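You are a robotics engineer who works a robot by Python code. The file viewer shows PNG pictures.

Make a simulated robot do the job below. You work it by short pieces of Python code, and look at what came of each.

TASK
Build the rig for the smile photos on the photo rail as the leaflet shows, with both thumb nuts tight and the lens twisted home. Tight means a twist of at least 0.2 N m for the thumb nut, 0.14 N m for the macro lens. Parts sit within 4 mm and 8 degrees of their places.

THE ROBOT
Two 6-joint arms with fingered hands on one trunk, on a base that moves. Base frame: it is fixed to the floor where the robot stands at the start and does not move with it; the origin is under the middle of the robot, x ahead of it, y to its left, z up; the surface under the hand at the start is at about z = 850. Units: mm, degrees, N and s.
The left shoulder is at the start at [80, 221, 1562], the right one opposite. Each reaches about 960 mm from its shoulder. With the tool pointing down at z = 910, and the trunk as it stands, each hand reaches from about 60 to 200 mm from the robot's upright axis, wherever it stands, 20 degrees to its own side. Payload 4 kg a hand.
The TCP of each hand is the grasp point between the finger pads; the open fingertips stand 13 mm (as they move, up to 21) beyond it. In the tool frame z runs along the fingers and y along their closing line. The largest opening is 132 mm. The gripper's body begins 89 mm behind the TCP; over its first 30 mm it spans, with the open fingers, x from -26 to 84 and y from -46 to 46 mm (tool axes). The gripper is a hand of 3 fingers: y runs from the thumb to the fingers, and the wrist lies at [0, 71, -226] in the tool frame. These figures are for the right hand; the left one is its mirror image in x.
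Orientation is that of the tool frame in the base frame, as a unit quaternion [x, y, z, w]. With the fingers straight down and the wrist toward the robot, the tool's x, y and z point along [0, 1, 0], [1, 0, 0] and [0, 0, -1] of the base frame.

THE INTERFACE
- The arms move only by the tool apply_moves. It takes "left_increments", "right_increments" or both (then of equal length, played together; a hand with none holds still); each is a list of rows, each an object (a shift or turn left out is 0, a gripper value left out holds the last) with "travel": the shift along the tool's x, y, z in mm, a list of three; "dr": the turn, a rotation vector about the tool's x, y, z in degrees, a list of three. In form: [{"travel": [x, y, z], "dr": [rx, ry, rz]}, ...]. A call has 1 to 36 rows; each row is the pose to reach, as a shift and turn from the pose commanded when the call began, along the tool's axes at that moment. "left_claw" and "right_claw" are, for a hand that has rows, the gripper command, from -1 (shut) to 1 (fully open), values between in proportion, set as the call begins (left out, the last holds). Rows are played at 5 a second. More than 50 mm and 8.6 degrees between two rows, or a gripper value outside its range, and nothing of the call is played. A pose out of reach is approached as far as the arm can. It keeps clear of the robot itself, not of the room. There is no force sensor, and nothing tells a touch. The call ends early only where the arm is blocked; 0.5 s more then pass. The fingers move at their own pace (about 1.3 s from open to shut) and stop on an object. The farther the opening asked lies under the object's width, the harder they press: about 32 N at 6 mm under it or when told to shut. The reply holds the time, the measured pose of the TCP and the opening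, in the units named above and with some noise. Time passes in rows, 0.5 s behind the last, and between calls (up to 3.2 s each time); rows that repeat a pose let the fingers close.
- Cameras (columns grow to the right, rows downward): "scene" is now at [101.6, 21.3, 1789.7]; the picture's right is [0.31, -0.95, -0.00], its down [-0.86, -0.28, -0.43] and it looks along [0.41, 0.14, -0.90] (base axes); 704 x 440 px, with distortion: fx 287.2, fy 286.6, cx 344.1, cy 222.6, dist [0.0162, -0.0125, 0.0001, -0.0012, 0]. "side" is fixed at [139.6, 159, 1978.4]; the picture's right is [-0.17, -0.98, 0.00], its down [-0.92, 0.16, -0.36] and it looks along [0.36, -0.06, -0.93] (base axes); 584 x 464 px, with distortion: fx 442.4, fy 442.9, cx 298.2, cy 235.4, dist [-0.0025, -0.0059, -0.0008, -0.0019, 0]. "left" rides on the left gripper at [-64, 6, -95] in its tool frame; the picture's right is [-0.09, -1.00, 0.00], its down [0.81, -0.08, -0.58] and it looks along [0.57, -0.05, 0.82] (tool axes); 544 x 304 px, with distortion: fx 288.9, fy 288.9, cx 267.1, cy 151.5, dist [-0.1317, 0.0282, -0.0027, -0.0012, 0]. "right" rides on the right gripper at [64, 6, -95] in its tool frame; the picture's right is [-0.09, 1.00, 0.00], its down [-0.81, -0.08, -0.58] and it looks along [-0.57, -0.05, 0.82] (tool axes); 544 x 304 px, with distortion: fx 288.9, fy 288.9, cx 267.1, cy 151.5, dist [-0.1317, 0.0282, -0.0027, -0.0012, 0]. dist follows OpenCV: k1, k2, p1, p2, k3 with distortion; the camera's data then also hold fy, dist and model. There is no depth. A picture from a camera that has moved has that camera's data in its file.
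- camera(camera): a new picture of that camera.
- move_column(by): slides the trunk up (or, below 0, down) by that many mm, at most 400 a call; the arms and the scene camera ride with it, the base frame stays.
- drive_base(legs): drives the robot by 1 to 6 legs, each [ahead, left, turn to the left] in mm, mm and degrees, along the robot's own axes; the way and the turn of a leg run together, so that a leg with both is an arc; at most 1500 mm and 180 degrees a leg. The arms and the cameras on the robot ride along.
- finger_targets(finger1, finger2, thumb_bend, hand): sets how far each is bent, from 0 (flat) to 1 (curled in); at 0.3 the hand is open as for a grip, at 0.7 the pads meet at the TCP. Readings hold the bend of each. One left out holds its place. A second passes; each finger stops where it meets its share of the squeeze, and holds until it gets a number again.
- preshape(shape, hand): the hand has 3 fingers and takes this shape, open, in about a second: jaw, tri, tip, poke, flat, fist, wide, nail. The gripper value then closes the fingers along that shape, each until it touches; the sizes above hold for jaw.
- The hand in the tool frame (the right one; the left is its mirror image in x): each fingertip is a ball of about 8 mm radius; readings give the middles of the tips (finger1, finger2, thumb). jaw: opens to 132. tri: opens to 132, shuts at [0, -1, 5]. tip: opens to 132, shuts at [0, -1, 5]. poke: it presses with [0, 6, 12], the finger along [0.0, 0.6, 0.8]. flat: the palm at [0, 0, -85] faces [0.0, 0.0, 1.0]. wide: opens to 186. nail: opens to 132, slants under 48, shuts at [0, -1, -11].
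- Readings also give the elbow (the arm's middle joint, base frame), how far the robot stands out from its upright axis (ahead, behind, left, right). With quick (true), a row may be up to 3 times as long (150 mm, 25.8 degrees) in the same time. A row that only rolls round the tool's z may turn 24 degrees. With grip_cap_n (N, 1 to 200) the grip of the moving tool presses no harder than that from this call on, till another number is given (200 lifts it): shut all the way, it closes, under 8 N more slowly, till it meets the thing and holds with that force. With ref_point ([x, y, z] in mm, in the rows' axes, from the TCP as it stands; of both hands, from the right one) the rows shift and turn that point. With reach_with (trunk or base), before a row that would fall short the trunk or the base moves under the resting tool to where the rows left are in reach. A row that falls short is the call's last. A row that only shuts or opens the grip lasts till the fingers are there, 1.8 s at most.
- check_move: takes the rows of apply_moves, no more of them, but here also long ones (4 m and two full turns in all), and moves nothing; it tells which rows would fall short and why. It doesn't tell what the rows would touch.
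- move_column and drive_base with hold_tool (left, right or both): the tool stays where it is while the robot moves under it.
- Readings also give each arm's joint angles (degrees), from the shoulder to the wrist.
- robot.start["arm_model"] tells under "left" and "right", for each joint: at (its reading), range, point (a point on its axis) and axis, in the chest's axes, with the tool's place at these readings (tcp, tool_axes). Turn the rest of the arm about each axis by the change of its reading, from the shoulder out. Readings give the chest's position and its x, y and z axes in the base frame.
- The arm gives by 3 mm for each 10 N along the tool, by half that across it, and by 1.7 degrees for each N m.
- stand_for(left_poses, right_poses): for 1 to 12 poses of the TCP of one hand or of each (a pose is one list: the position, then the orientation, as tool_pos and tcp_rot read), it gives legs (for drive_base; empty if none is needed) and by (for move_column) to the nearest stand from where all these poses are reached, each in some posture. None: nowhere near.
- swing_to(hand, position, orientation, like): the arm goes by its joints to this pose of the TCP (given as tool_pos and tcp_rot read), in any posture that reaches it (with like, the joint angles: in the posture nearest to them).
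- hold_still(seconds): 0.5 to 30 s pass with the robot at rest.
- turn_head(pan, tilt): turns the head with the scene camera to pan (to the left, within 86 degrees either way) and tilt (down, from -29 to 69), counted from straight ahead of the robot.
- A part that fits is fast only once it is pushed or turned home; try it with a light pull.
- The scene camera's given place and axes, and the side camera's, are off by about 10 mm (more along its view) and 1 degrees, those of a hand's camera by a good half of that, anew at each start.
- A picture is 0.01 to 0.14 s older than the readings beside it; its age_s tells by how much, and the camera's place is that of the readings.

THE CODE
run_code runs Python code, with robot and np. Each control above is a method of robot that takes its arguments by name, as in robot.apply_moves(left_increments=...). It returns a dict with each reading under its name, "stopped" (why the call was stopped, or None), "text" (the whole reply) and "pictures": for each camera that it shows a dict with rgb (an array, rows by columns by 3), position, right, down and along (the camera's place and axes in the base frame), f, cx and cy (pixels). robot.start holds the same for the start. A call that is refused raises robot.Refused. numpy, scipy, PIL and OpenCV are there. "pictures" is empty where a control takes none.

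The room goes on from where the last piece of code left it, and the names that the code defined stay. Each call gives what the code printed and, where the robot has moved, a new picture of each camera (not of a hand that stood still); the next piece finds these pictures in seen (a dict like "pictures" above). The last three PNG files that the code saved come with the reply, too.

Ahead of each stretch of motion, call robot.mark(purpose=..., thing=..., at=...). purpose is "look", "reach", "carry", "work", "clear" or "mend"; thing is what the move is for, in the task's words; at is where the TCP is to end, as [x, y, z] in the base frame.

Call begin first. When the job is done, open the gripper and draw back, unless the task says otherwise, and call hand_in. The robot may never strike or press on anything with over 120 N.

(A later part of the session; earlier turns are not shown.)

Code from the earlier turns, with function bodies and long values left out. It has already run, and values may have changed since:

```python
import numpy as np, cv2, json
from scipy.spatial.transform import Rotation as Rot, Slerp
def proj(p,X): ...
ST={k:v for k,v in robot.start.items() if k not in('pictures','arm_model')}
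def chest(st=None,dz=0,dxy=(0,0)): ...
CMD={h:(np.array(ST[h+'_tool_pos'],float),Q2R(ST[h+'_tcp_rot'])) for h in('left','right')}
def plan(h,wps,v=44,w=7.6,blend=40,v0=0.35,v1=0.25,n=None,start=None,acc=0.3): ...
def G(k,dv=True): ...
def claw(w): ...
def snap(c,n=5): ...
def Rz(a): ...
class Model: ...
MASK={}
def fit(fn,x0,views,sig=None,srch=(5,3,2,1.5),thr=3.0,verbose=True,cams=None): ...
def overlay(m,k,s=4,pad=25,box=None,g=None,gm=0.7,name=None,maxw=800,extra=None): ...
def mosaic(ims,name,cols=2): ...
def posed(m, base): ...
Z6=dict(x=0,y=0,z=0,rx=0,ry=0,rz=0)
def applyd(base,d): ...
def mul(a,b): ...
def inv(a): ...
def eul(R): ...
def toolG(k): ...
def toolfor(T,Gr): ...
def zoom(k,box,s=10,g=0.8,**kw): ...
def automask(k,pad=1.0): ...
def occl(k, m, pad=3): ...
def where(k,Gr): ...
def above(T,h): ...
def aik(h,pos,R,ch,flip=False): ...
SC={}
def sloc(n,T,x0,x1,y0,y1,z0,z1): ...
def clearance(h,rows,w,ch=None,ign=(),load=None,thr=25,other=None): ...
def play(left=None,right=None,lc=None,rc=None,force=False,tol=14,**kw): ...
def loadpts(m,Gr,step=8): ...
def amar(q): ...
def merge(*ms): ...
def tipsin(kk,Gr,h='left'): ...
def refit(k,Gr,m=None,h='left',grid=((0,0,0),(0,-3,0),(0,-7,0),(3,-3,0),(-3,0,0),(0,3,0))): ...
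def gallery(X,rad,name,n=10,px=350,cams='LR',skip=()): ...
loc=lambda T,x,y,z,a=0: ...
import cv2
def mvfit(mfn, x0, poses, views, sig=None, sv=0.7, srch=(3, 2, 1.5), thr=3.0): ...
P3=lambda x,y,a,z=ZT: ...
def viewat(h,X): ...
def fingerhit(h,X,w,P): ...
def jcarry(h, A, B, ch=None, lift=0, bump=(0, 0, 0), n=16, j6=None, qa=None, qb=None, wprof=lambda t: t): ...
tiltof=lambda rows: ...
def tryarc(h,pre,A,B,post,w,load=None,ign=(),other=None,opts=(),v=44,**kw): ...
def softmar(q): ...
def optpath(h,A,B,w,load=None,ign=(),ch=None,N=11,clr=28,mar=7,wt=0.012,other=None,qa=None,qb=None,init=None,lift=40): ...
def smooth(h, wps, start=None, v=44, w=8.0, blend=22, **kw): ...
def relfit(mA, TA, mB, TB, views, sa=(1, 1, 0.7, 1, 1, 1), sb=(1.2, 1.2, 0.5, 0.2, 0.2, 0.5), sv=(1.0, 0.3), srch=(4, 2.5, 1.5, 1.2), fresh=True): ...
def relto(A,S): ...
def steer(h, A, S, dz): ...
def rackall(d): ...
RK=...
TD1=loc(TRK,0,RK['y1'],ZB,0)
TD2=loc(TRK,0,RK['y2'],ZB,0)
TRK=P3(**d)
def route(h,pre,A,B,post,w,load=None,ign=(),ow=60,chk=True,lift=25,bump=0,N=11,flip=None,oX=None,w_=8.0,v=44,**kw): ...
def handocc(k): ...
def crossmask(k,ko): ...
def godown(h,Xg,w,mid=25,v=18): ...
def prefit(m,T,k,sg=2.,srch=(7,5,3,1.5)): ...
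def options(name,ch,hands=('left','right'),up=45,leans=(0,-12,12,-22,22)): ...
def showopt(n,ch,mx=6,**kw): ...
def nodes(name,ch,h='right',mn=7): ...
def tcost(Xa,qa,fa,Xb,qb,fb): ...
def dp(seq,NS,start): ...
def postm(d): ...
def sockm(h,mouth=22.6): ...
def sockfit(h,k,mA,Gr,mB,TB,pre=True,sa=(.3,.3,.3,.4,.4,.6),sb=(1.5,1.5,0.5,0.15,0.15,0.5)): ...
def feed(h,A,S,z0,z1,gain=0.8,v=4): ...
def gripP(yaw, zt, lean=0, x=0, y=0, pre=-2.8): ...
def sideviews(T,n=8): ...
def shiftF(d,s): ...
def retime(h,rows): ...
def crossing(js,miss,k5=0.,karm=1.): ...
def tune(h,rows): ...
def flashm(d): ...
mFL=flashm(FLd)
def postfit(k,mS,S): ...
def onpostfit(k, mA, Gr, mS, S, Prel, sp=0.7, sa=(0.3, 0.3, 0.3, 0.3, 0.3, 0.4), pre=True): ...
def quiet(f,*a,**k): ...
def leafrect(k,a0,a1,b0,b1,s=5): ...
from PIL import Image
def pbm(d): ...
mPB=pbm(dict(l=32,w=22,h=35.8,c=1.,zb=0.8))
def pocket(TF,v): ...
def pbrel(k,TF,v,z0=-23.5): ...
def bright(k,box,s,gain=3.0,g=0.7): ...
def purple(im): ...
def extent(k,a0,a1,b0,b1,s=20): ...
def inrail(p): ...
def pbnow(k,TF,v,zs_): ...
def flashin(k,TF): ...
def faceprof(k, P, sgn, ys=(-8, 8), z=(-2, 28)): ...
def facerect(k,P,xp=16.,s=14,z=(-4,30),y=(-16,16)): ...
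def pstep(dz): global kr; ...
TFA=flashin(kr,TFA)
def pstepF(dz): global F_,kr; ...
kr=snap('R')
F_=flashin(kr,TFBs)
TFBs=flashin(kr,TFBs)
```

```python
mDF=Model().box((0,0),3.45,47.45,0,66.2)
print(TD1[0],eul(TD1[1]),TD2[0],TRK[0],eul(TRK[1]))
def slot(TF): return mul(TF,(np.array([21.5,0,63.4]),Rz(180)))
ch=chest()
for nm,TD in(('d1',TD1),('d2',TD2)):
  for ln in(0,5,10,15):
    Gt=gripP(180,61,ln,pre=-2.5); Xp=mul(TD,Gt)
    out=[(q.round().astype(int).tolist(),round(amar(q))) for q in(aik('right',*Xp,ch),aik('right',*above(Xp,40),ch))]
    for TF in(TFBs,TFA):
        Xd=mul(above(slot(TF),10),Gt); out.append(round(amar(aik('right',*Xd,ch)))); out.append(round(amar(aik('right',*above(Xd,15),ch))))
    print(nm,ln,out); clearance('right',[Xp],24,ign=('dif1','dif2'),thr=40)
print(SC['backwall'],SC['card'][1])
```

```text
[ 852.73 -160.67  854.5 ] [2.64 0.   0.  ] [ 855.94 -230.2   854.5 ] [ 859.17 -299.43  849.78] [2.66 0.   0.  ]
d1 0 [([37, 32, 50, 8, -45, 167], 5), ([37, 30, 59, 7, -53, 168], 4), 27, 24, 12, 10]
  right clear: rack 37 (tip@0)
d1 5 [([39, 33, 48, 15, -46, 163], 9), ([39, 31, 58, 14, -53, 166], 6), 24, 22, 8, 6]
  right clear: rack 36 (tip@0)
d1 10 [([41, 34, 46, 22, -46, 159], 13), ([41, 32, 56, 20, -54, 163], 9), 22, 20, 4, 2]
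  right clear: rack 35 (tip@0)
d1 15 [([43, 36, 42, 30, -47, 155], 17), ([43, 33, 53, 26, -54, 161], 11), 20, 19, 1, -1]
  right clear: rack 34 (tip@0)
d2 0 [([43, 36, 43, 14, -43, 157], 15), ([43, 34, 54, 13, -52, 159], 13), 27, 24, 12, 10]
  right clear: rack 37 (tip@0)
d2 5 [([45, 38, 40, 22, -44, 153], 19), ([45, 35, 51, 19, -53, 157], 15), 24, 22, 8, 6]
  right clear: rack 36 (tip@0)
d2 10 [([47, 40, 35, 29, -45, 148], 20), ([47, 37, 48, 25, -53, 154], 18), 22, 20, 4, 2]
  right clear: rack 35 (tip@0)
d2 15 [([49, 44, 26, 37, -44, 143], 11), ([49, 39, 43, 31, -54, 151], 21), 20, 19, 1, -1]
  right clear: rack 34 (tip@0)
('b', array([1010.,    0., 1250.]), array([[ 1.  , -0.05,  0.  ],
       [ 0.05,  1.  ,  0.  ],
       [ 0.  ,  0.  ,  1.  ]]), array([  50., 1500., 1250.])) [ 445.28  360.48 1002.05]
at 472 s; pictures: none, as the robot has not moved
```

```python
GD1=gripP(180,61,6,pre=-2.5); XD1=mul(TD1,GD1); C0=CMD['right']
rows=route('right',[above(C0,12)],above(C0,26),above(XD1,55),[above(XD1,36)],24,ow=64,lift=10,N=9)
gallery(TD1[0]+[0,0,35],60,'a.png',n=10,px=300)
```

```text
right 16 rows, min margin 6 at 14, max dq 6, end [ 39.  31.  57.  15. -53. 165.]
  tilt 6 [[563, 243, 1027], [618, 177, 1028], [693, 81, 1009], [764, -18, 993], [830, -121, 979], [853, -161, 956]]
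  right clear: batF 9 (tip@0), flashB 22 (tip@0), dif1 27 (tip@15), ARM 254 (elbow/wrist@0)
   (None, '')
[('R79', 242), ('R99', 250), ('R2', 443), ('L68', 737), ('L32', 823), ('L47', 908)]
at 472 s; pictures: scene, side, a.png
```

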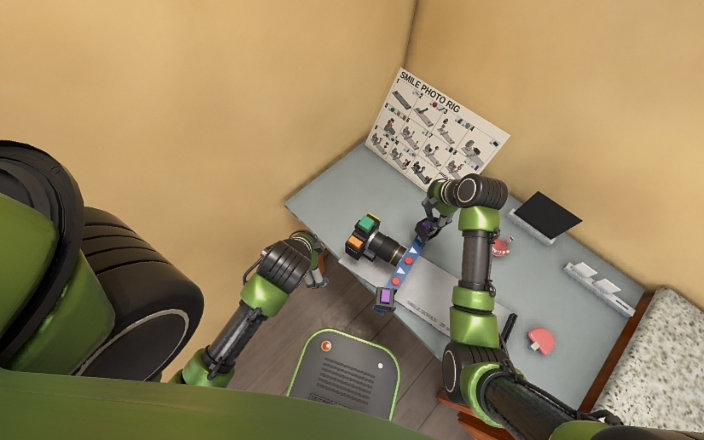

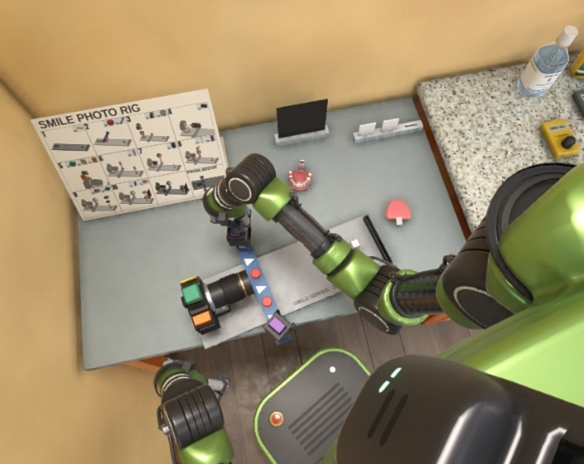

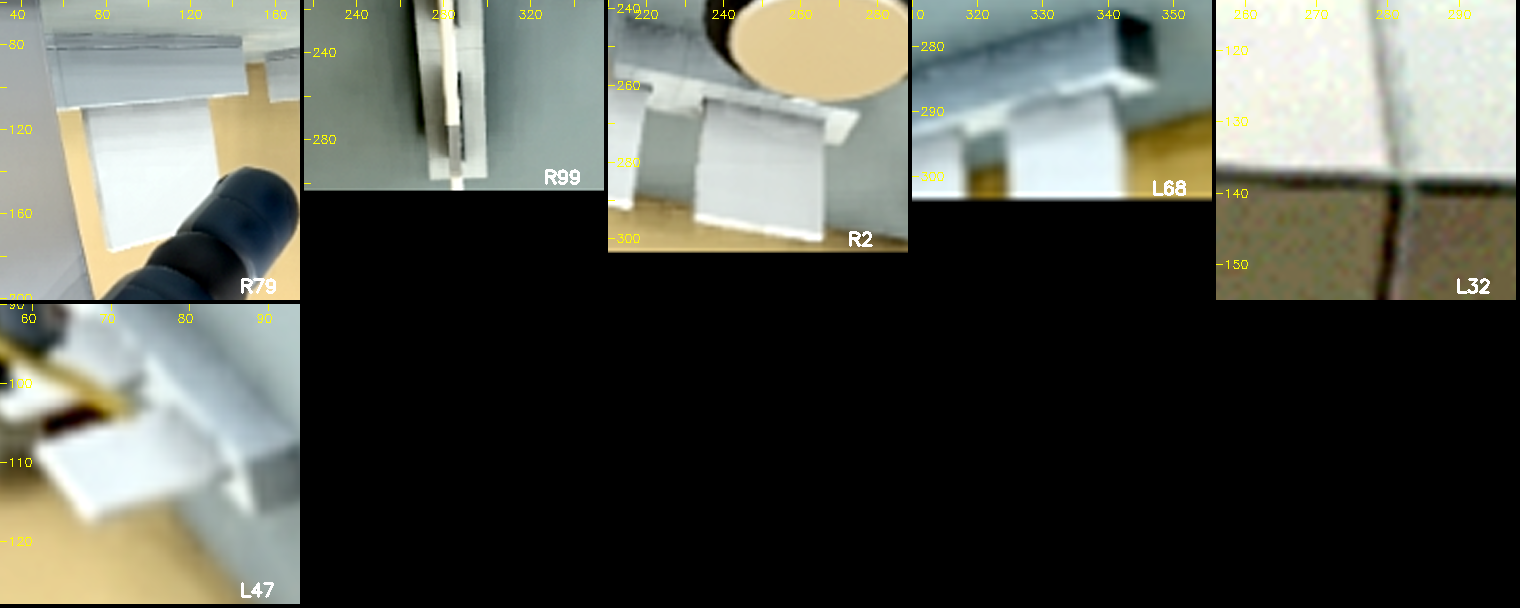

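```python
robot.mark(purpose='clear',thing='flash battery',at=[float(v) for v in rows[1][0]])
play(right=rows[:2])
robot.mark(purpose='reach',thing='diffuser',at=[float(v) for v in XD1[0]])
play(right=rows[2:],rc=claw(26),grip_cap_n=14)
kr=snap('R'); automask(kr,0.3)
mRK2=Model().box((0,RK['yr']),RK['rw'],RK['rl'],0,RK['zr'])
mm_=merge(mRK2.moved(*TRK),mDF.moved(*TD1),mDF.moved(*TD2))
overlay(mm_,kr,s=2.8,box=(130,0,410,304),name='o1.png')
```

```text
t 472.5
 right pos [ 569.5  233.9 1040.3] err [-1.51  0.29  1.08] rot err [0.23 0.39 0.06] psi -102.3 w 0.0 q [-10.   8. 106.  23. -83. 146.]
t 476.6
 right pos [ 851.8 -159.5  956. ] err [-1.15  1.63  0.03] rot err [ 0.38 -0.03 -0.02] psi -177.1 w 26.0 q [ 40.  30.  59.  15. -54. 165.]
R164 tool [ 851.59 -159.84  956.05] -cmd [-1.36  1.3   0.09] [ 0.26 -0.04 -0.03]
at 477 s; pictures: scene, right, side, o1.png
```

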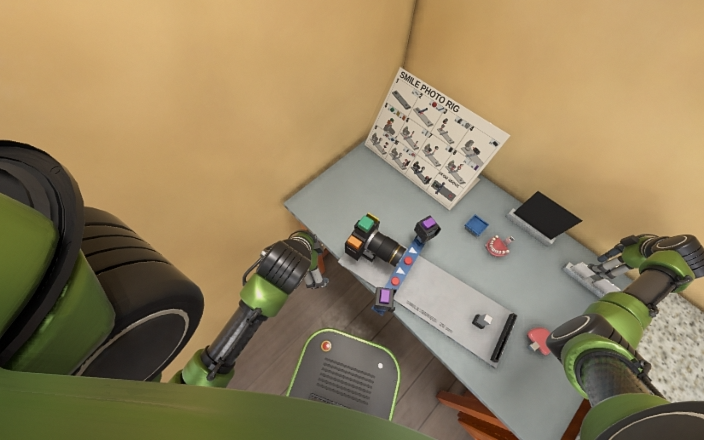

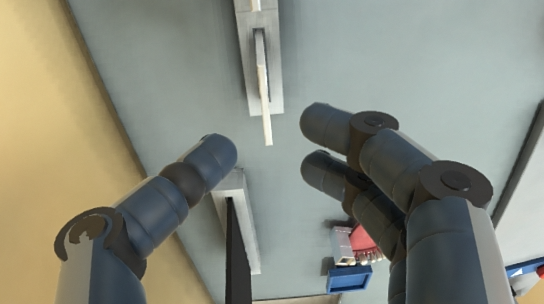

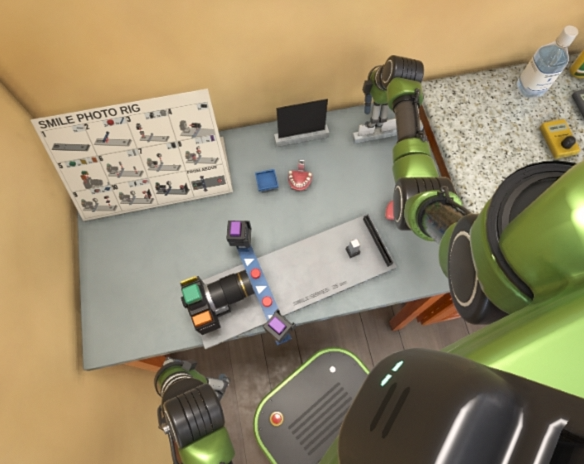

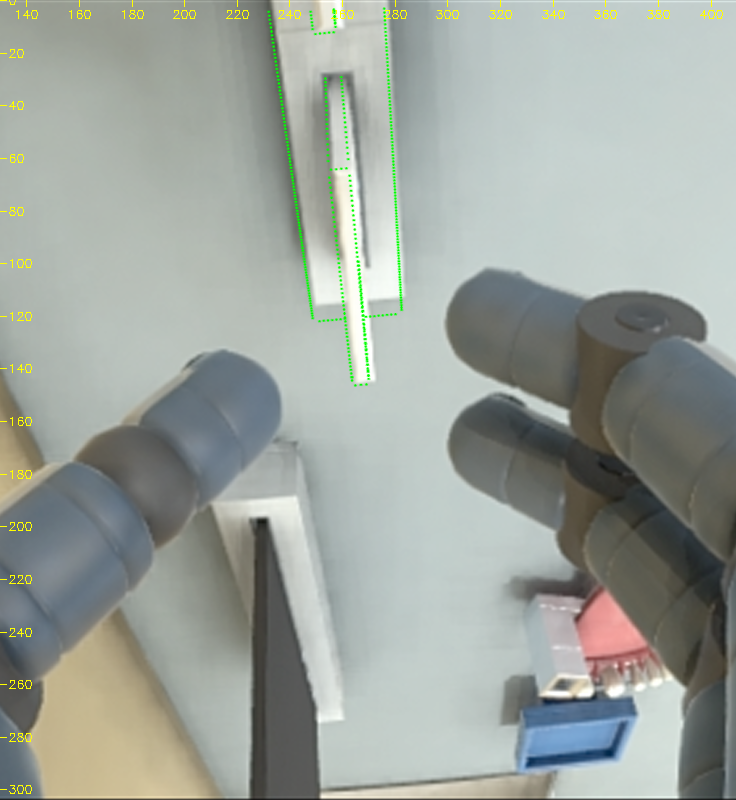

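```python
mDFr=Model().box((0,0),3.45,47.45,18,66.2,bot=False)
dd=fit(posed(mDFr,TD1),Z6,[kr],sig=dict(x=2,y=2,z=0.7,rx=.3,ry=1.5,rz=1.5),srch=(3.5,2,1.5,1)); T_=applyd(TD1,dd); print(T_[0],eul(T_[1]))
overlay(mDFr.moved(*T_),kr,s=6,box=(230,15,300,155),name='a.png')
topD=mul(T_,(np.array([0,0,66.2]),np.eye(3))); TD1n=(topD[0]-[0,0,66.2],Rz(eul(T_[1])[0])); print(TD1n[0])
Xg=mul(TD1n,GD1); Xg=(Xg[0]-0.7*(toolG(kr)[0]-CMD['right'][0]),Xg[1])
godown('right',Xg,18,mid=18,v=14)
kr0=kr; kr=snap('R'); automask(kr,0.3)
dd=fit(posed(mDFr,T_),Z6,[kr],sig=dict(x=2,y=2,z=1.2,rx=.3,ry=1.0,rz=1.0),srch=(4,2.5,1.5,1)); T2_=applyd(T_,dd); print(T2_[0],eul(T2_[1]))
tp=tipsin(kr,mul(inv(toolG(kr)),T2_),'right'); print(tp)
overlay(mDFr.moved(*T2_),kr,s=4.5,box=(200,30,340,220),name='o1.png')
```

```text
x=-1.16(0.31) y=-0.04(0.60) z=0.06(0.68) rx=-0.02(0.29) ry=0.01(0.29) rz=0.24(0.23) | n {'R164': (106, 106)} med 0.32
[ 851.57 -160.71  854.55] [ 2.88  0.01 -0.02]
[ 851.59 -160.68  854.55]
t 477.9
 right pos [ 853.1 -161.   920.8] err [0.34 1.05 0.84] rot err [ 0.38 -0.03 -0.34] psi -177.2 w 18.8 q [ 40.  32.  51.  17. -48. 163.]
R165 tool [ 852.46 -160.57  920.11] -cmd [-0.3   1.48  0.15] [ 0.32 -0.02 -0.34]
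x=1.16(0.30) y=0.05(0.76) z=-0.40(0.75) rx=-0.05(0.28) ry=-0.14(0.27) rz=-0.30(0.20) | n {'R165': (114, 119)} med 0.24
[ 852.74 -160.66  854.15] [ 2.58 -0.13 -0.08]
[[-16.9 -10.9  60.7]
 [-17.8  12.4  62.9]
 [ 17.9   0.5  61.5]]
at 478 s; pictures: scene, right, side, a.png, o1.png
```

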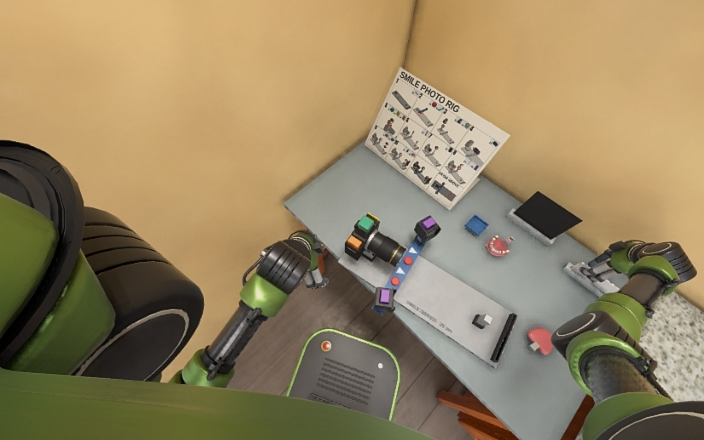

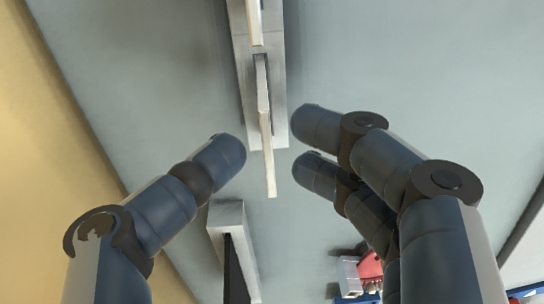

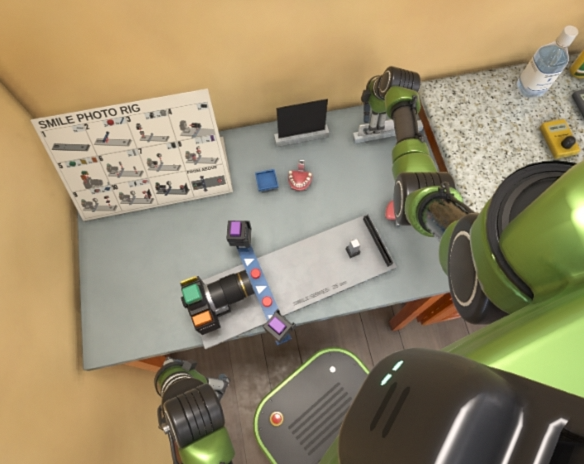

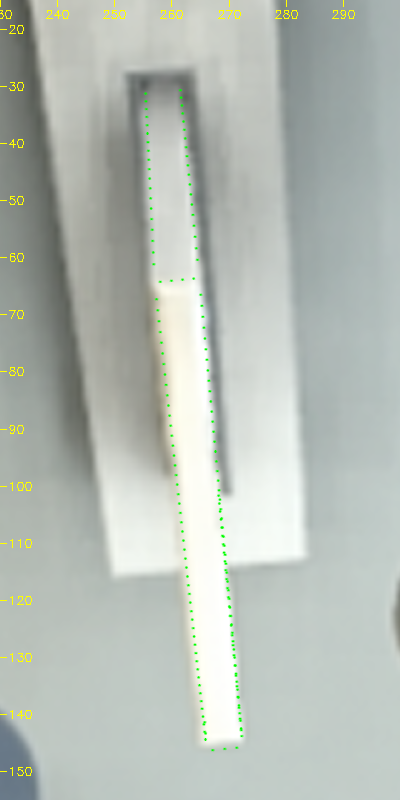

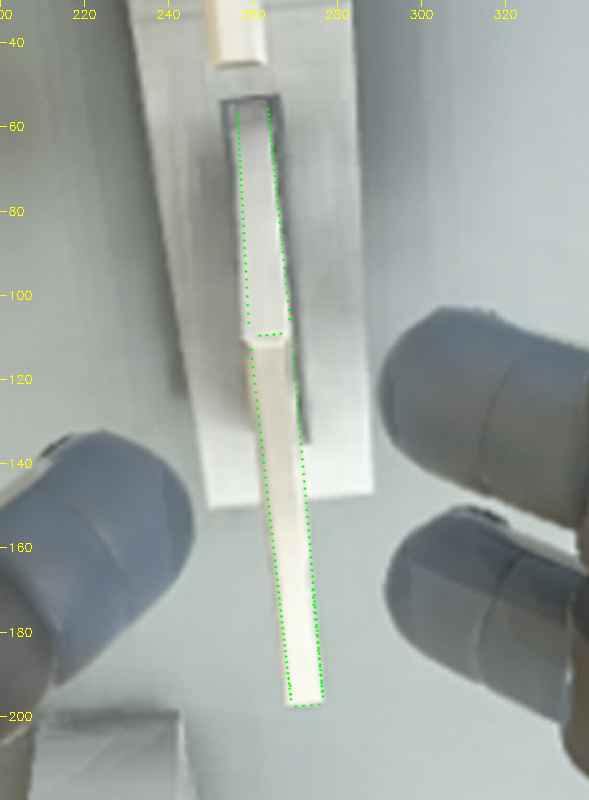

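```python
X=(CMD['right'][0]+T2_[1]@[-0.2,-0.4,-0.6],CMD['right'][1])
play(right=[X,X],rc=-1,grip_cap_n=14)
kr=snap('R'); 
def dfm(d):
    t,w,h,c=d['t'],d['w'],d['h'],d['c']
    m=Model().box((0,0),t,w,d.get('z0',c),h-c,bot=d.get('z0') is None); m.rect((0,0),t-2*c,w-2*c,h); return m
Image.fromarray(zoom(kr,(215,40,325,215),5,g=1.0)).save('a.png'); print(ST['right_fingertips'])
```

```text
t 479.5
 right pos [ 853.5 -161.7  918.9] err [ 0.92  0.76 -0.46] rot err [ 0.38 -0.03 -0.26] psi -177.1 w 1.5 q [ 40.  32.  51.  17. -48. 162.]
R166 tool [ 852.45 -161.64  919.09] -cmd [-0.12  0.82 -0.27] [ 0.3  -0.02 -0.36]
[[11.9, 8.0, 4.9], [-11.6, 7.9, 5.0], [0.3, -8.2, 2.7]]
at 480 s; pictures: scene, right, side, a.png
```

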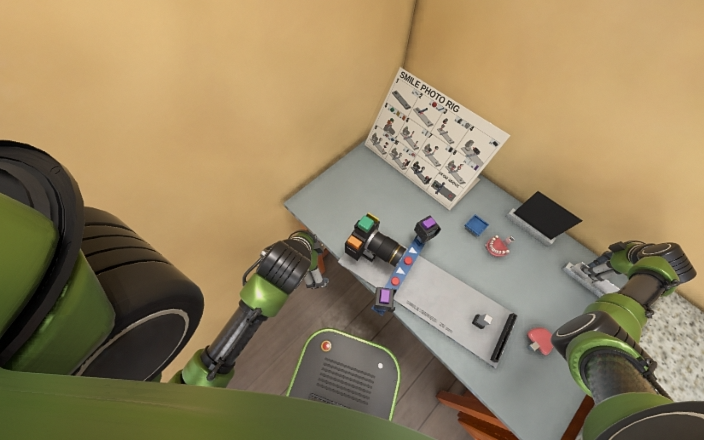

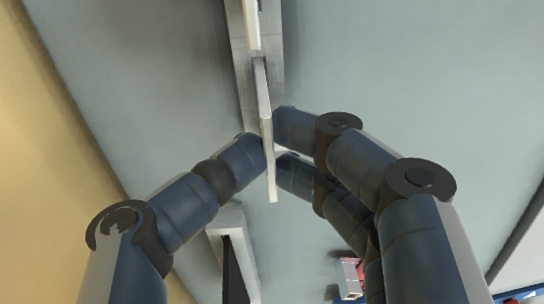

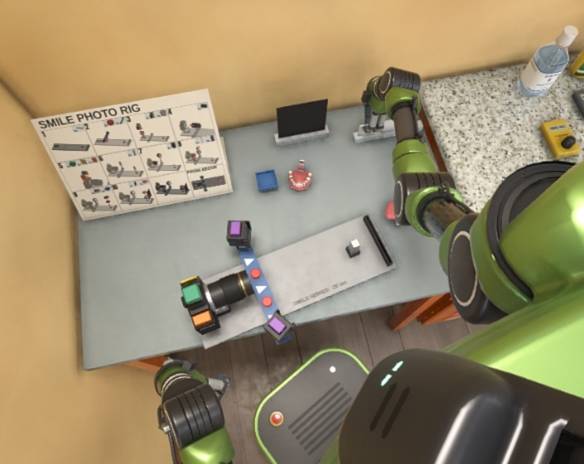

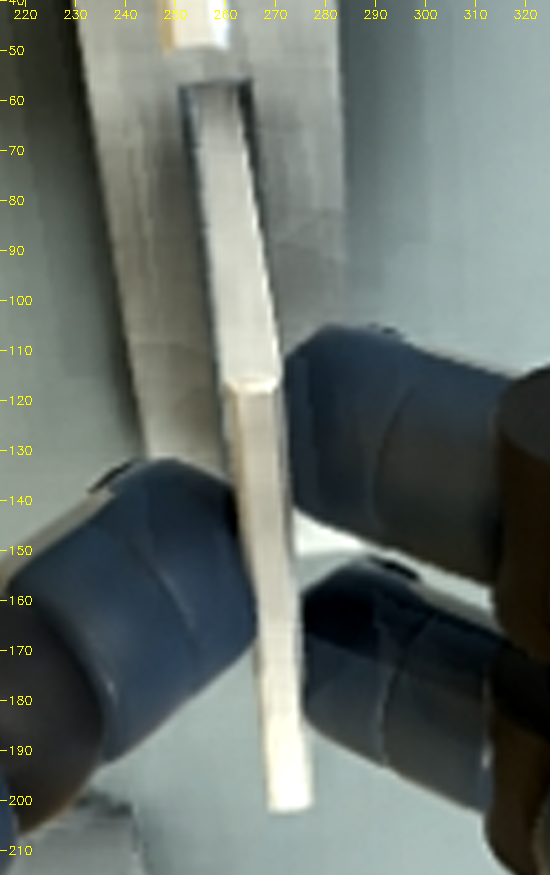

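```python
mDF=dfm(dict(t=4,w=48,h=66.2,c=0.7))
automask(kr,0.3)
mDFr=dfm(dict(t=4,w=48,h=66.2,c=0.7,z0=18))
GrD=refit(kr,mul(inv(toolG(kr)),T2_),mDFr,'right',grid=((0,0,0),(2,0,0),(-2,0,0)))
where(kr,GrD); print(tipsin(kr,GrD,'right'))
SC.pop('dif1',None)
SlF=slot(TFBs); SlF=(SlF[0],Rz(eul(SlF[1])[0]))
XB=toolfor(above(SlF,12),GrD); C0=CMD['right']; ld=loadpts(mDF,GrD)
rows=route('right',[above(C0,12),above(C0,24)],above(C0,40),above(XB,20),[XB],4,load=ld,ow=64,lift=30,N=9)
print(len(rows), aik('right',*XB,chest()).round(), [ (r[0]-C0[0]).round(1).tolist() for r in rows[:4]])
```

```text
score 0.65
x=0.10(0.27) y=-0.73(1.28) z=0.51(0.83) rx=-0.22(0.68) ry=-0.09(0.26) rz=-0.03(0.18) | n {'R166h': (119, 120)} med 0.33
  part [ 854.43 -164.15  856.96] [ 2.61 -1.69 -2.5 ]
[[ -8.4 -11.2  56.1]
 [ -8.2  12.1  59.6]
 [  8.    0.1  58.9]]
  right 16 rows, min margin 8 at 1, max dq 8, end [ -6.  11. 105.  29. -93. 148.]
  tilt 9 [[853, -162, 932], [814, -102, 976], [742, -3, 1007], [667, 91, 1040], [588, 183, 1074], [558, 219, 1062]]
  right clear: rack -2 (load@0), flashB 8 (load@15), batF 13 (load@15), dif2 17 (load@0), table 18 (load@0), ARM 268 (elbow/wrist@14)
   (None, '')
16 [ -6.  11. 105.  29. -93. 148.] [[0.0, 0.0, 12.6], [-0.3, 0.6, 35.5], [-16.3, 26.5, 46.8], [-38.9, 60.4, 56.4]]
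at 480 s; pictures: scene, side
```

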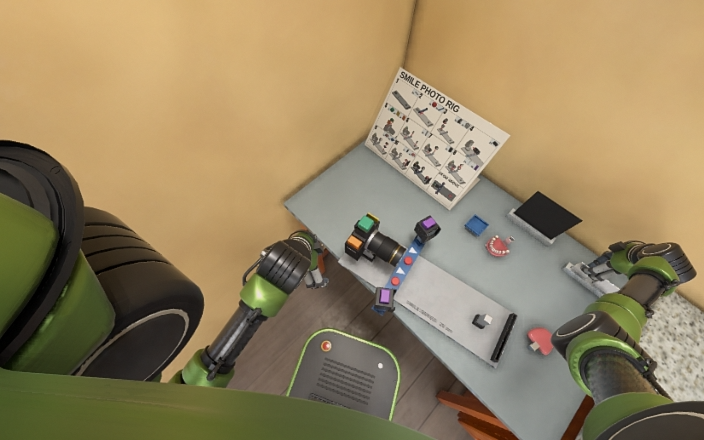

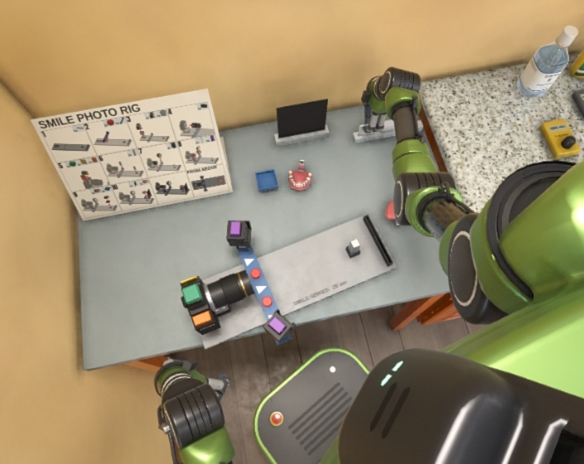

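```python
def dfr(d): return dfm({**d,'z0':18})
DFd,ps,mf=mvfit(dfr,dict(t=4,w=48,h=66.2,c=0.7),{'p':dict(x=852.3,y=-160.66,z=854.3,a=2.6)},{'R164':'p','R165':'p'},sig=dict(t=.5,w=.7,h=1.5,c=.3,pz=0.1),sv=0.7,srch=(2,1.5,1.0))
mosaic([overlay(mf('R164'),'R164',s=5,box=(235,15,295,155)),overlay(mf('R165'),'R165',s=4.2,box=(230,40,300,210))],'a.png',2)
print(DFd,ps)
```

```text
t=3.86(0.09) w=47.59(0.52) h=65.46(1.07) c=0.13(0.06) px=852.18(0.49) py=-160.09(0.95) pz=854.30(0.10) pa=2.79(0.11) | n {'R164': (164, 165), 'R165': (208, 208)} med 0.25

{'t': np.float64(3.8631301785508905), 'w': np.float64(47.587860670558676), 'h': np.float64(65.45544412847995), 'c': np.float64(0.13356991423075684)} {'p': {'x': np.float64(852.1786733811172), 'y': np.float64(-160.09021779886749), 'z': np.float64(854.2966996863461), 'a': np.float64(2.7860815519252324)}}
at 480 s; pictures: a.png
```

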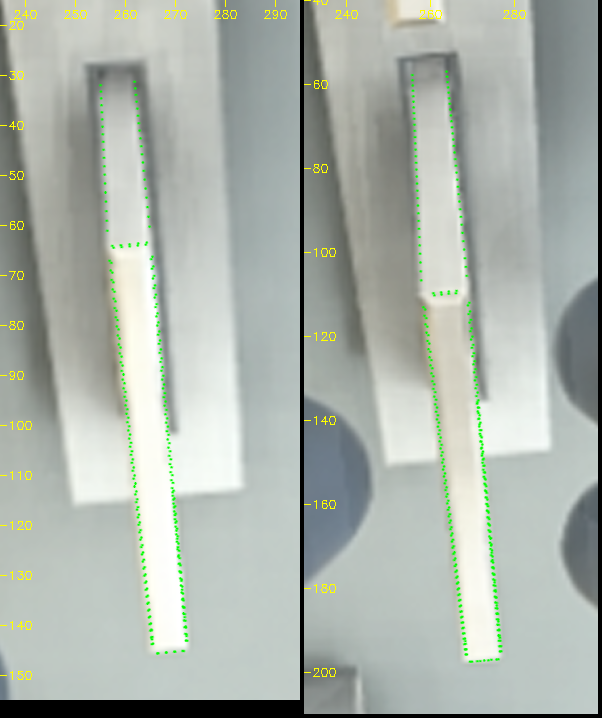

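```python
mDF=dfm(dict(t=4,w=48,h=66,c=0.8)); mDFr=dfm(dict(t=4,w=48,h=66,c=0.8,z0=18))
T0=P3(852.6,-160.3,2.7,854.3); automask(kr,0.3)
dd=fit(posed(mDFr,T0),Z6,[kr],sig=dict(x=2,y=1,z=0.5,rx=.15,ry=2.0,rz=1.0),srch=(4,2.5,1.5,1)); T_=applyd(T0,dd); print(T_[0],eul(T_[1]))
GrD=mul(inv(toolG(kr)),T_); print(tipsin(kr,GrD,'right'))
XB=toolfor(above(SlF,14),GrD); C0=CMD['right']; ld=loadpts(mDF,GrD)
rows=route('right',[above(C0,12),above(C0,24)],above(C0,40),above(XB,20),[XB],4,load=ld,ow=64,lift=30,N=9)
rows=[above(C0,5)]+[above(C0,16)]+rows[1:]
robot.mark(purpose='carry',thing='diffuser',at=[float(v) for v in toolfor(above(SlF,-31),GrD)[0]])
play(right=rows)
kr=snap('R')
Image.fromarray(zoom(kr,(190,0,340,215),4,g=0.8)).save('a.png')
overlay(merge(mDF.moved(*mul(toolG(kr),GrD)),mFL.moved(*TFBs)),kr,s=4,box=(190,0,340,215),name='o1.png')
```

```text
x=1.27(0.31) y=0.68(0.44) z=0.31(0.40) rx=-0.01(0.14) ry=-1.35(0.29) rz=-0.05(0.22) | n {'R166': (103, 115)} med 0.39
[ 853.87 -159.62  854.61] [ 2.65 -1.34 -0.08]
[[ -8.4 -13.3  58.8]
 [ -8.2  10.   61.4]
 [  8.   -2.   61.2]]
  right 16 rows, min margin 8 at 1, max dq 8, end [ -7.  11. 107.  28. -92. 147.]
  tilt 7 [[853, -162, 932], [814, -102, 976], [743, -3, 1008], [668, 91, 1042], [589, 182, 1077], [560, 219, 1066]]
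  right clear: rack -3 (load@0), flashB 10 (load@15), batF 13 (load@15), table 17 (load@0), dif2 21 (load@0), ARM 266 (elbow/wrist@14)
   (None, '')
t 484.2
 right pos [ 559.3  219.2 1066.6] err [-0.28  0.51  0.16] rot err [-0.13 -0.04 -0.15] psi -100.4 w 2.1 q [ -7.  10. 108.  28. -93. 148.]
R167 tool [ 559.45  219.62 1066.96] -cmd [-0.13  0.94  0.51] [-0.12  0.06 -0.15]
at 484 s; pictures: scene, right, side, a.png, o1.png
```

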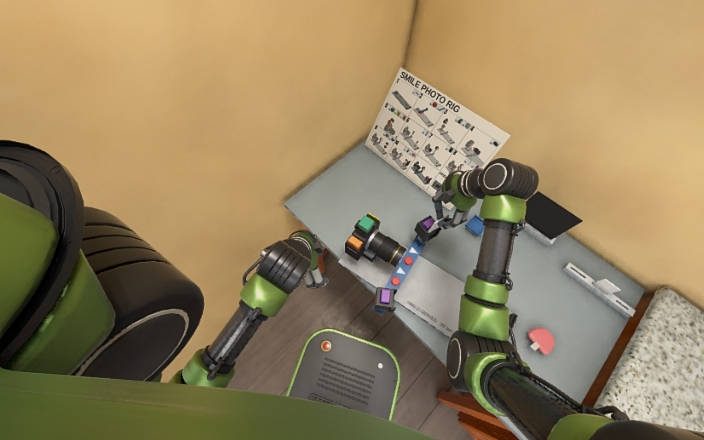

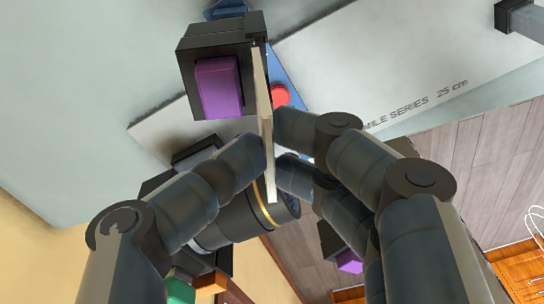

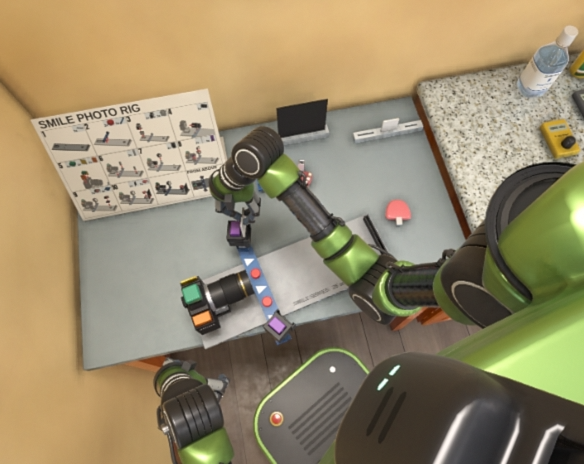

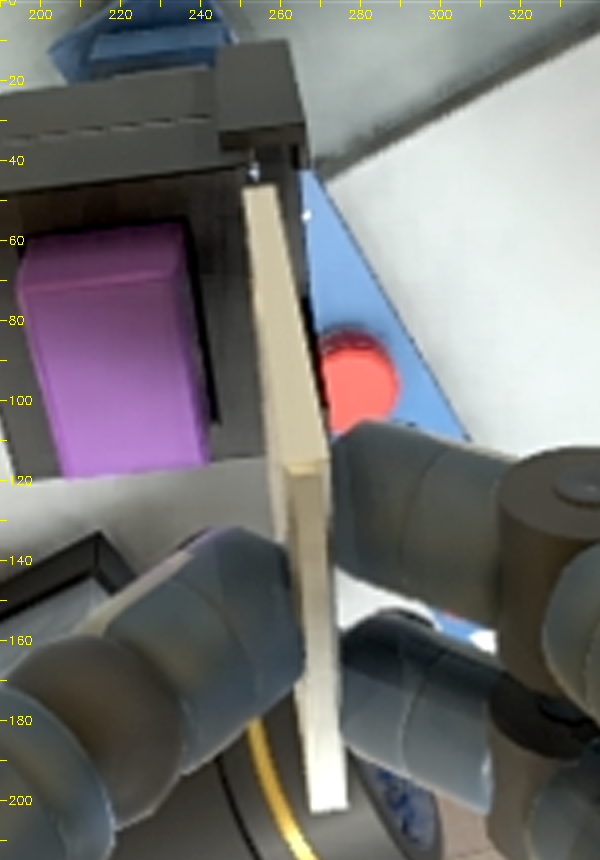

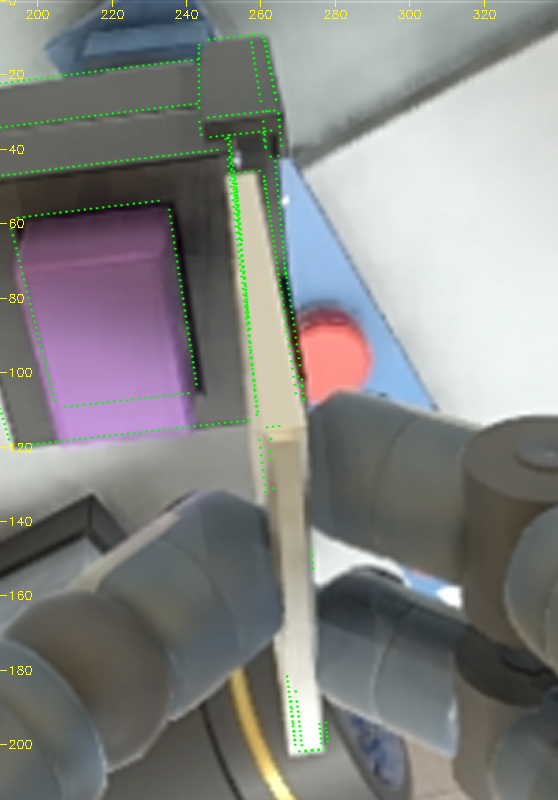

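```python
mFLB=merge(mFL,mPB.moved(np.array([-4.35,0,69.5-21.7]),Rz(90)))
def ld6(T,d,p,c=(0,0,0)):
    R=Rot.from_rotvec(np.radians([d[p+'rx'],d[p+'ry'],d[p+'rz']])).as_matrix(); c=np.array(c,float)
    return mul(T,(np.array([d[p+'x'],d[p+'y'],d[p+'z']])+c-R@c,R))
def lfit(k,mA,TA,sa,ca,mB,TB,sb,cb=(0,0,0),srch=(3.5,2.5,1.5,1.2),grow=0.3,verbose=True):
    # two parts in one view; freedoms in each part's own axes, about the points ca and cb
    if grow is not None: automask(k,grow)
    x0={p+n:0. for p in'ab' for n in Z6}; sg={p+n:s[i] for p,s in(('a',sa),('b',sb)) for i,n in enumerate(Z6)}
    fn=lambda d:merge(mA.moved(*ld6(TA,d,'a',ca)),mB.moved(*ld6(TB,d,'b',cb)))
    d=fit(fn,x0,[k],sig=sg,srch=srch,verbose=verbose); return ld6(TA,d,'a',ca),ld6(TB,d,'b',cb),fn(d)
def diffit(k,Gr,TF,sa=(1,.5,.5,.3,2,1)):
    automask(k,0.3); Tn=mul(toolG(k),Gr); msk=MASK[k].copy(); occl(k,mDF.moved(*Tn)); TF=prefit(mFLB,TF,k,srch=(5,3,1.5)); MASK[k]=msk
    A,B,m=lfit(k,mDF,Tn,sa,(0,0,61),mFLB,TF,(1.5,1.5,.8,.5,.5,.6),(0,0,50),grow=None)
    S=slot(B); r=mul(inv(S),A); print('A',A[0],eul(A[1]),'B',B[0],eul(B[1]),'\n rel',r[0],eul(r[1])); return A,B,S,r,m
A,B,S,r,m=diffit(kr,GrD,TFBs)
overlay(m,kr,s=7,box=(220,5,300,125),name='o1.png')
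```

```text
ax=0.30(0.06) ay=0.11(0.27) az=0.30(0.32) arx=-0.06(0.22) ary=-1.47(0.11) arz=-1.57(0.16) bx=0.04(0.07) by=0.02(0.14) bz=0.06(0.33) brx=0.01(0.17) bry=0.22(0.16) brz=-0.00(0.17) | n {'R167': (497, 536)} med 0.29
A [ 557.7   221.68 1002.78] [77.94 -1.34 -0.  ] B [560.37 239.41 924.88] [-100.26    0.01   -0.39] 
 rel [ 3.6   0.01 14.5 ] [-1.79 -1.33 -0.39]
at 484 s; pictures: o1.png
```

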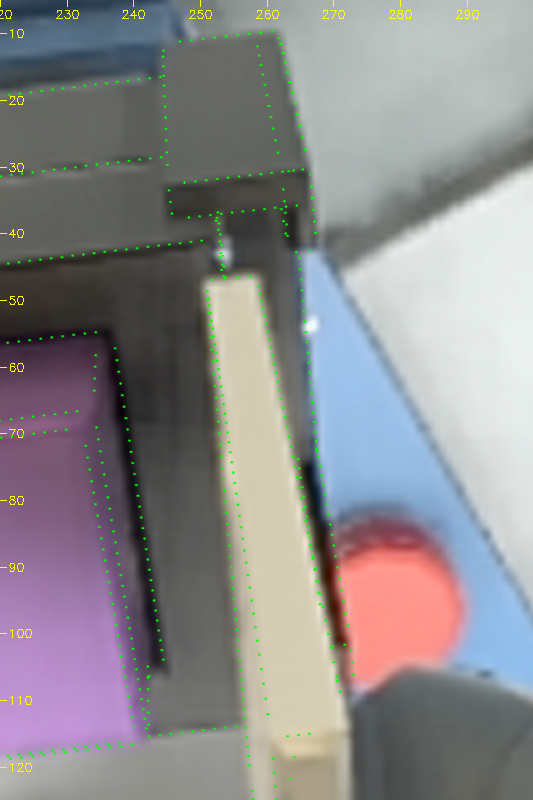

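```python
def outline(k,m,box,s):
    im=zoom(k,box,s,g=0.8).copy(); g=G(k)
    for a,b in m.seg:
        X=a+(b-a)*np.linspace(0,1,25)[:,None]; X=X[m.visible(g['position'],X)]
        if len(X):
            for u in proj(g,X): cv2.circle(im,(int((u[0]-box[0]+0.5)*s),int((u[1]-box[1]+0.5)*s)),1,(0,255,0),-1)
    return im
mosaic([outline(kr,mDF.moved(*A),(240,35,290,125),9),outline(kr,mDF.moved(*A),(245,120,295,210),9),zoom(kr,(245,120,295,210),9,g=0.8)],'a.png',3)
```

```text
at 484 s; pictures: a.png
```

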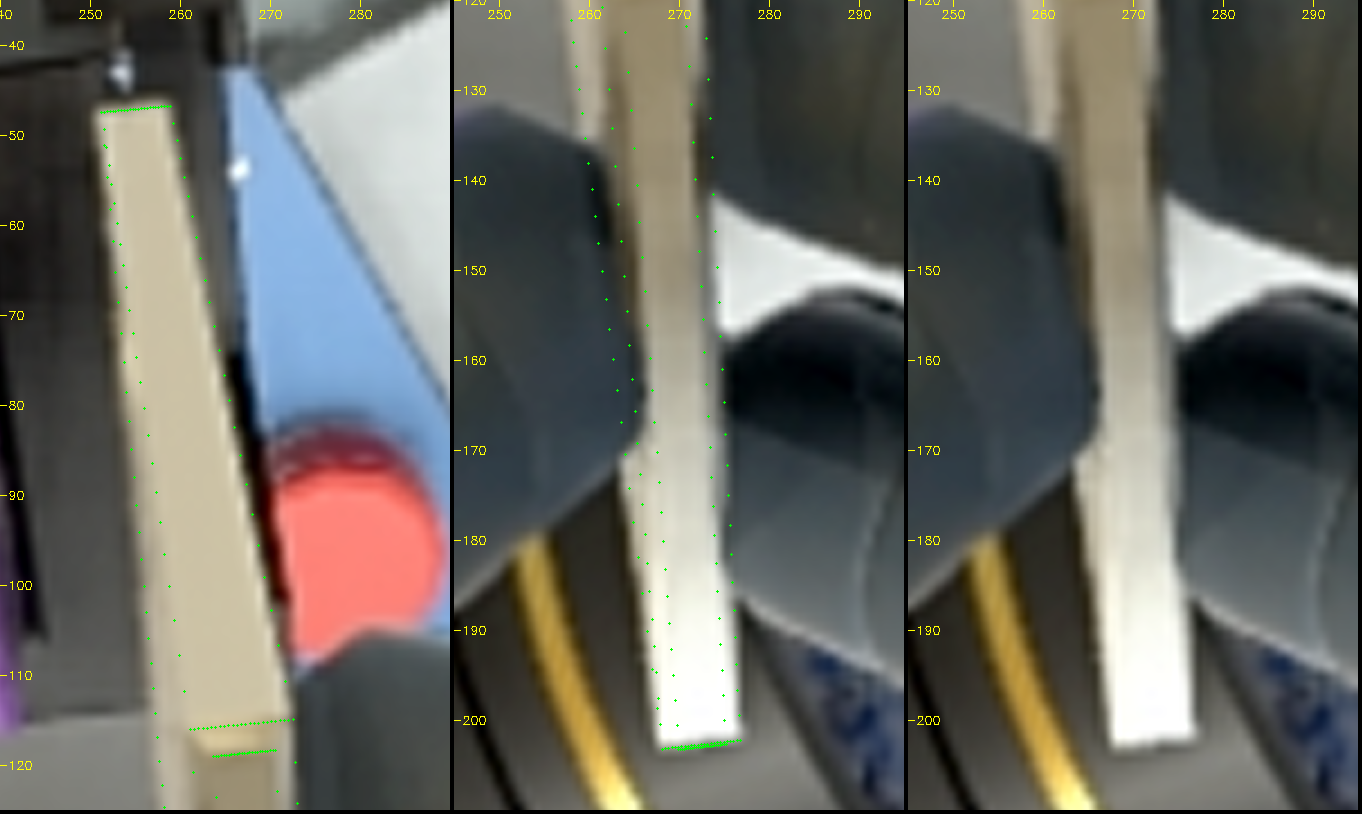

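```python
GrD=mul(inv(toolG(kr)),A); TFBs=B
S2=loc(S,-0.7,0,0)
X=steer('right',A,S2,2.3)
play(right=plan('right',[above(X,8),X],v=6,w=2,blend=2,v0=0.7,v1=0.5))
kr=snap('R')
A,B,S,r,m=diffit(kr,GrD,TFBs,sa=(.5,.3,.3,.2,1,.6))
mosaic([outline(kr,m,(230,15,290,85),11),bright(kr,(230,15,290,85),11,1.8)],'a.png',2)
```

```text
t 485.3
 right pos [ 560.4  216.8 1053. ] err [ 0.89  0.89 -1.27] rot err [ 0.21  0.13 -0.44] psi -98.8 w 2.1 q [ -7.  10. 106.  28. -93. 146.]
R168 tool [ 559.57  217.23 1053.61] -cmd [ 0.06  1.32 -0.66] [ 0.27  0.24 -0.37]
ax=0.04(0.07) ay=-0.00(0.20) az=0.07(0.23) arx=-0.02(0.17) ary=0.01(0.11) arz=-0.03(0.15) bx=0.03(0.10) by=0.03(0.13) bz=0.08(0.28) brx=-0.07(0.15) bry=0.10(0.24) brz=0.05(0.19) | n {'R168': (507, 554)} med 0.29
A [556.88 218.32 989.5 ] [79.48 -0.36  0.62] B [560.59 240.12 923.52] [-100.33    0.33   -0.55] 
 rel [-0.23  0.37  2.71] [-0.19 -0.03  0.07]
at 485 s; pictures: scene, right, side, a.png
```

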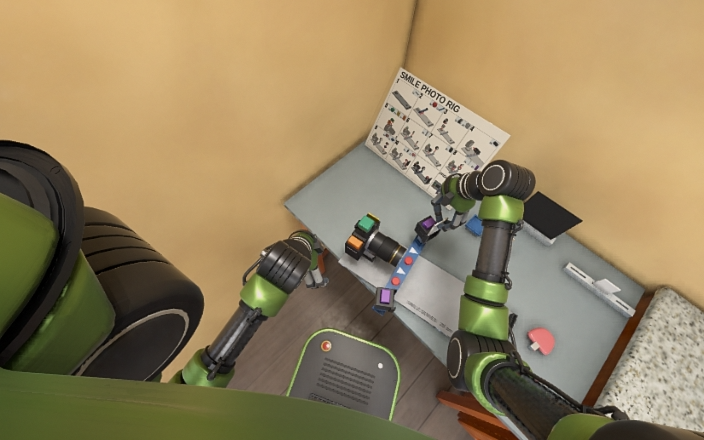

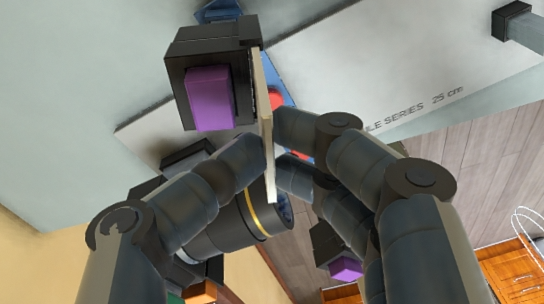

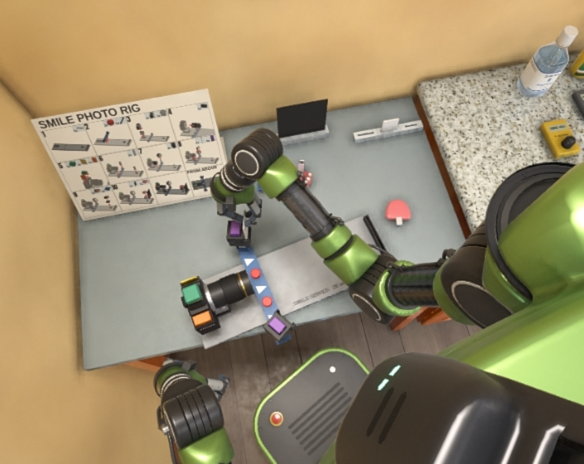

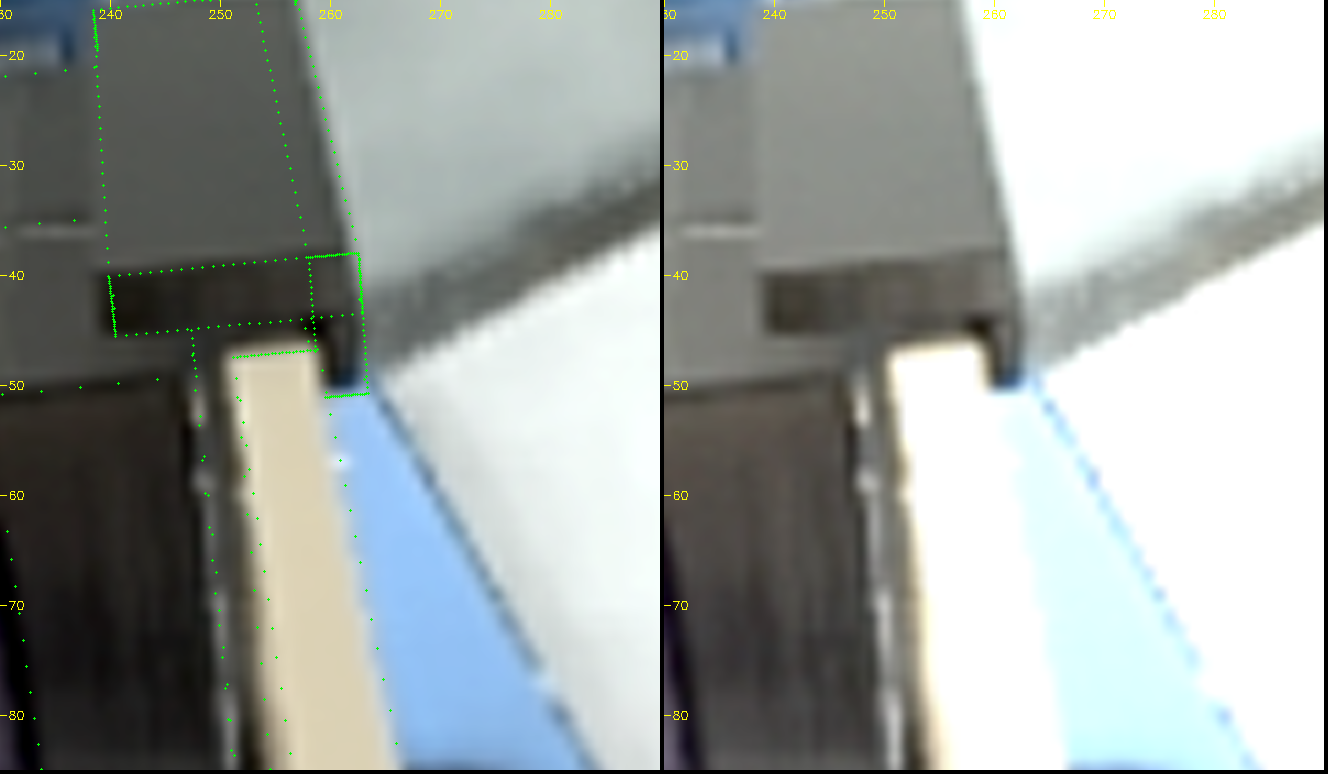

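```python
def slot(TF): return mul(TF,(np.array([21.35,0,63.4]),Rz(180)))
GrD=mul(inv(toolG(kr)),A); TFBs=B; S=slot(B)
play(right=feed('right',A,S,1.8,-6.5,gain=0.75))
kr=snap('R')
A,B,S,r,m=diffit(kr,GrD,TFBs,sa=(.5,.4,.6,.5,1.5,.8))
mosaic([outline(kr,m,(230,15,300,125),7),outline(kr,m,(240,105,310,215),7)],'a.png',2)
```

```text
t 486.5
 right pos [ 561.1  215.5 1046. ] err [ 1.35 -0.71  0.94] rot err [-0.21 -0.09 -0.13] psi -98.3 w 2.0 q [ -7.  10. 105.  28. -92. 145.]
R169 tool [ 560.08  216.11 1046.94] -cmd [ 0.33 -0.1   1.87] [-0.14 -0.14 -0.21]
ax=0.15(0.07) ay=-0.32(0.34) az=-0.55(0.44) arx=-0.29(0.41) ary=0.63(0.12) arz=-0.27(0.16) bx=0.06(0.11) by=-1.26(0.17) bz=0.07(0.34) brx=-0.97(0.29) bry=-0.09(0.24) brz=0.08(0.25) | n {'R169': (396, 539)} med 0.34
A [558.41 216.06 982.26] [79.57  0.63 -0.19] B [557.17 239.62 922.98] [-100.71    0.32   -1.5 ] 
 rel [-1.24 -4.05 -3.86] [ 0.26  0.96 -1.69]
at 486 s; pictures: scene, right, side, a.png
```

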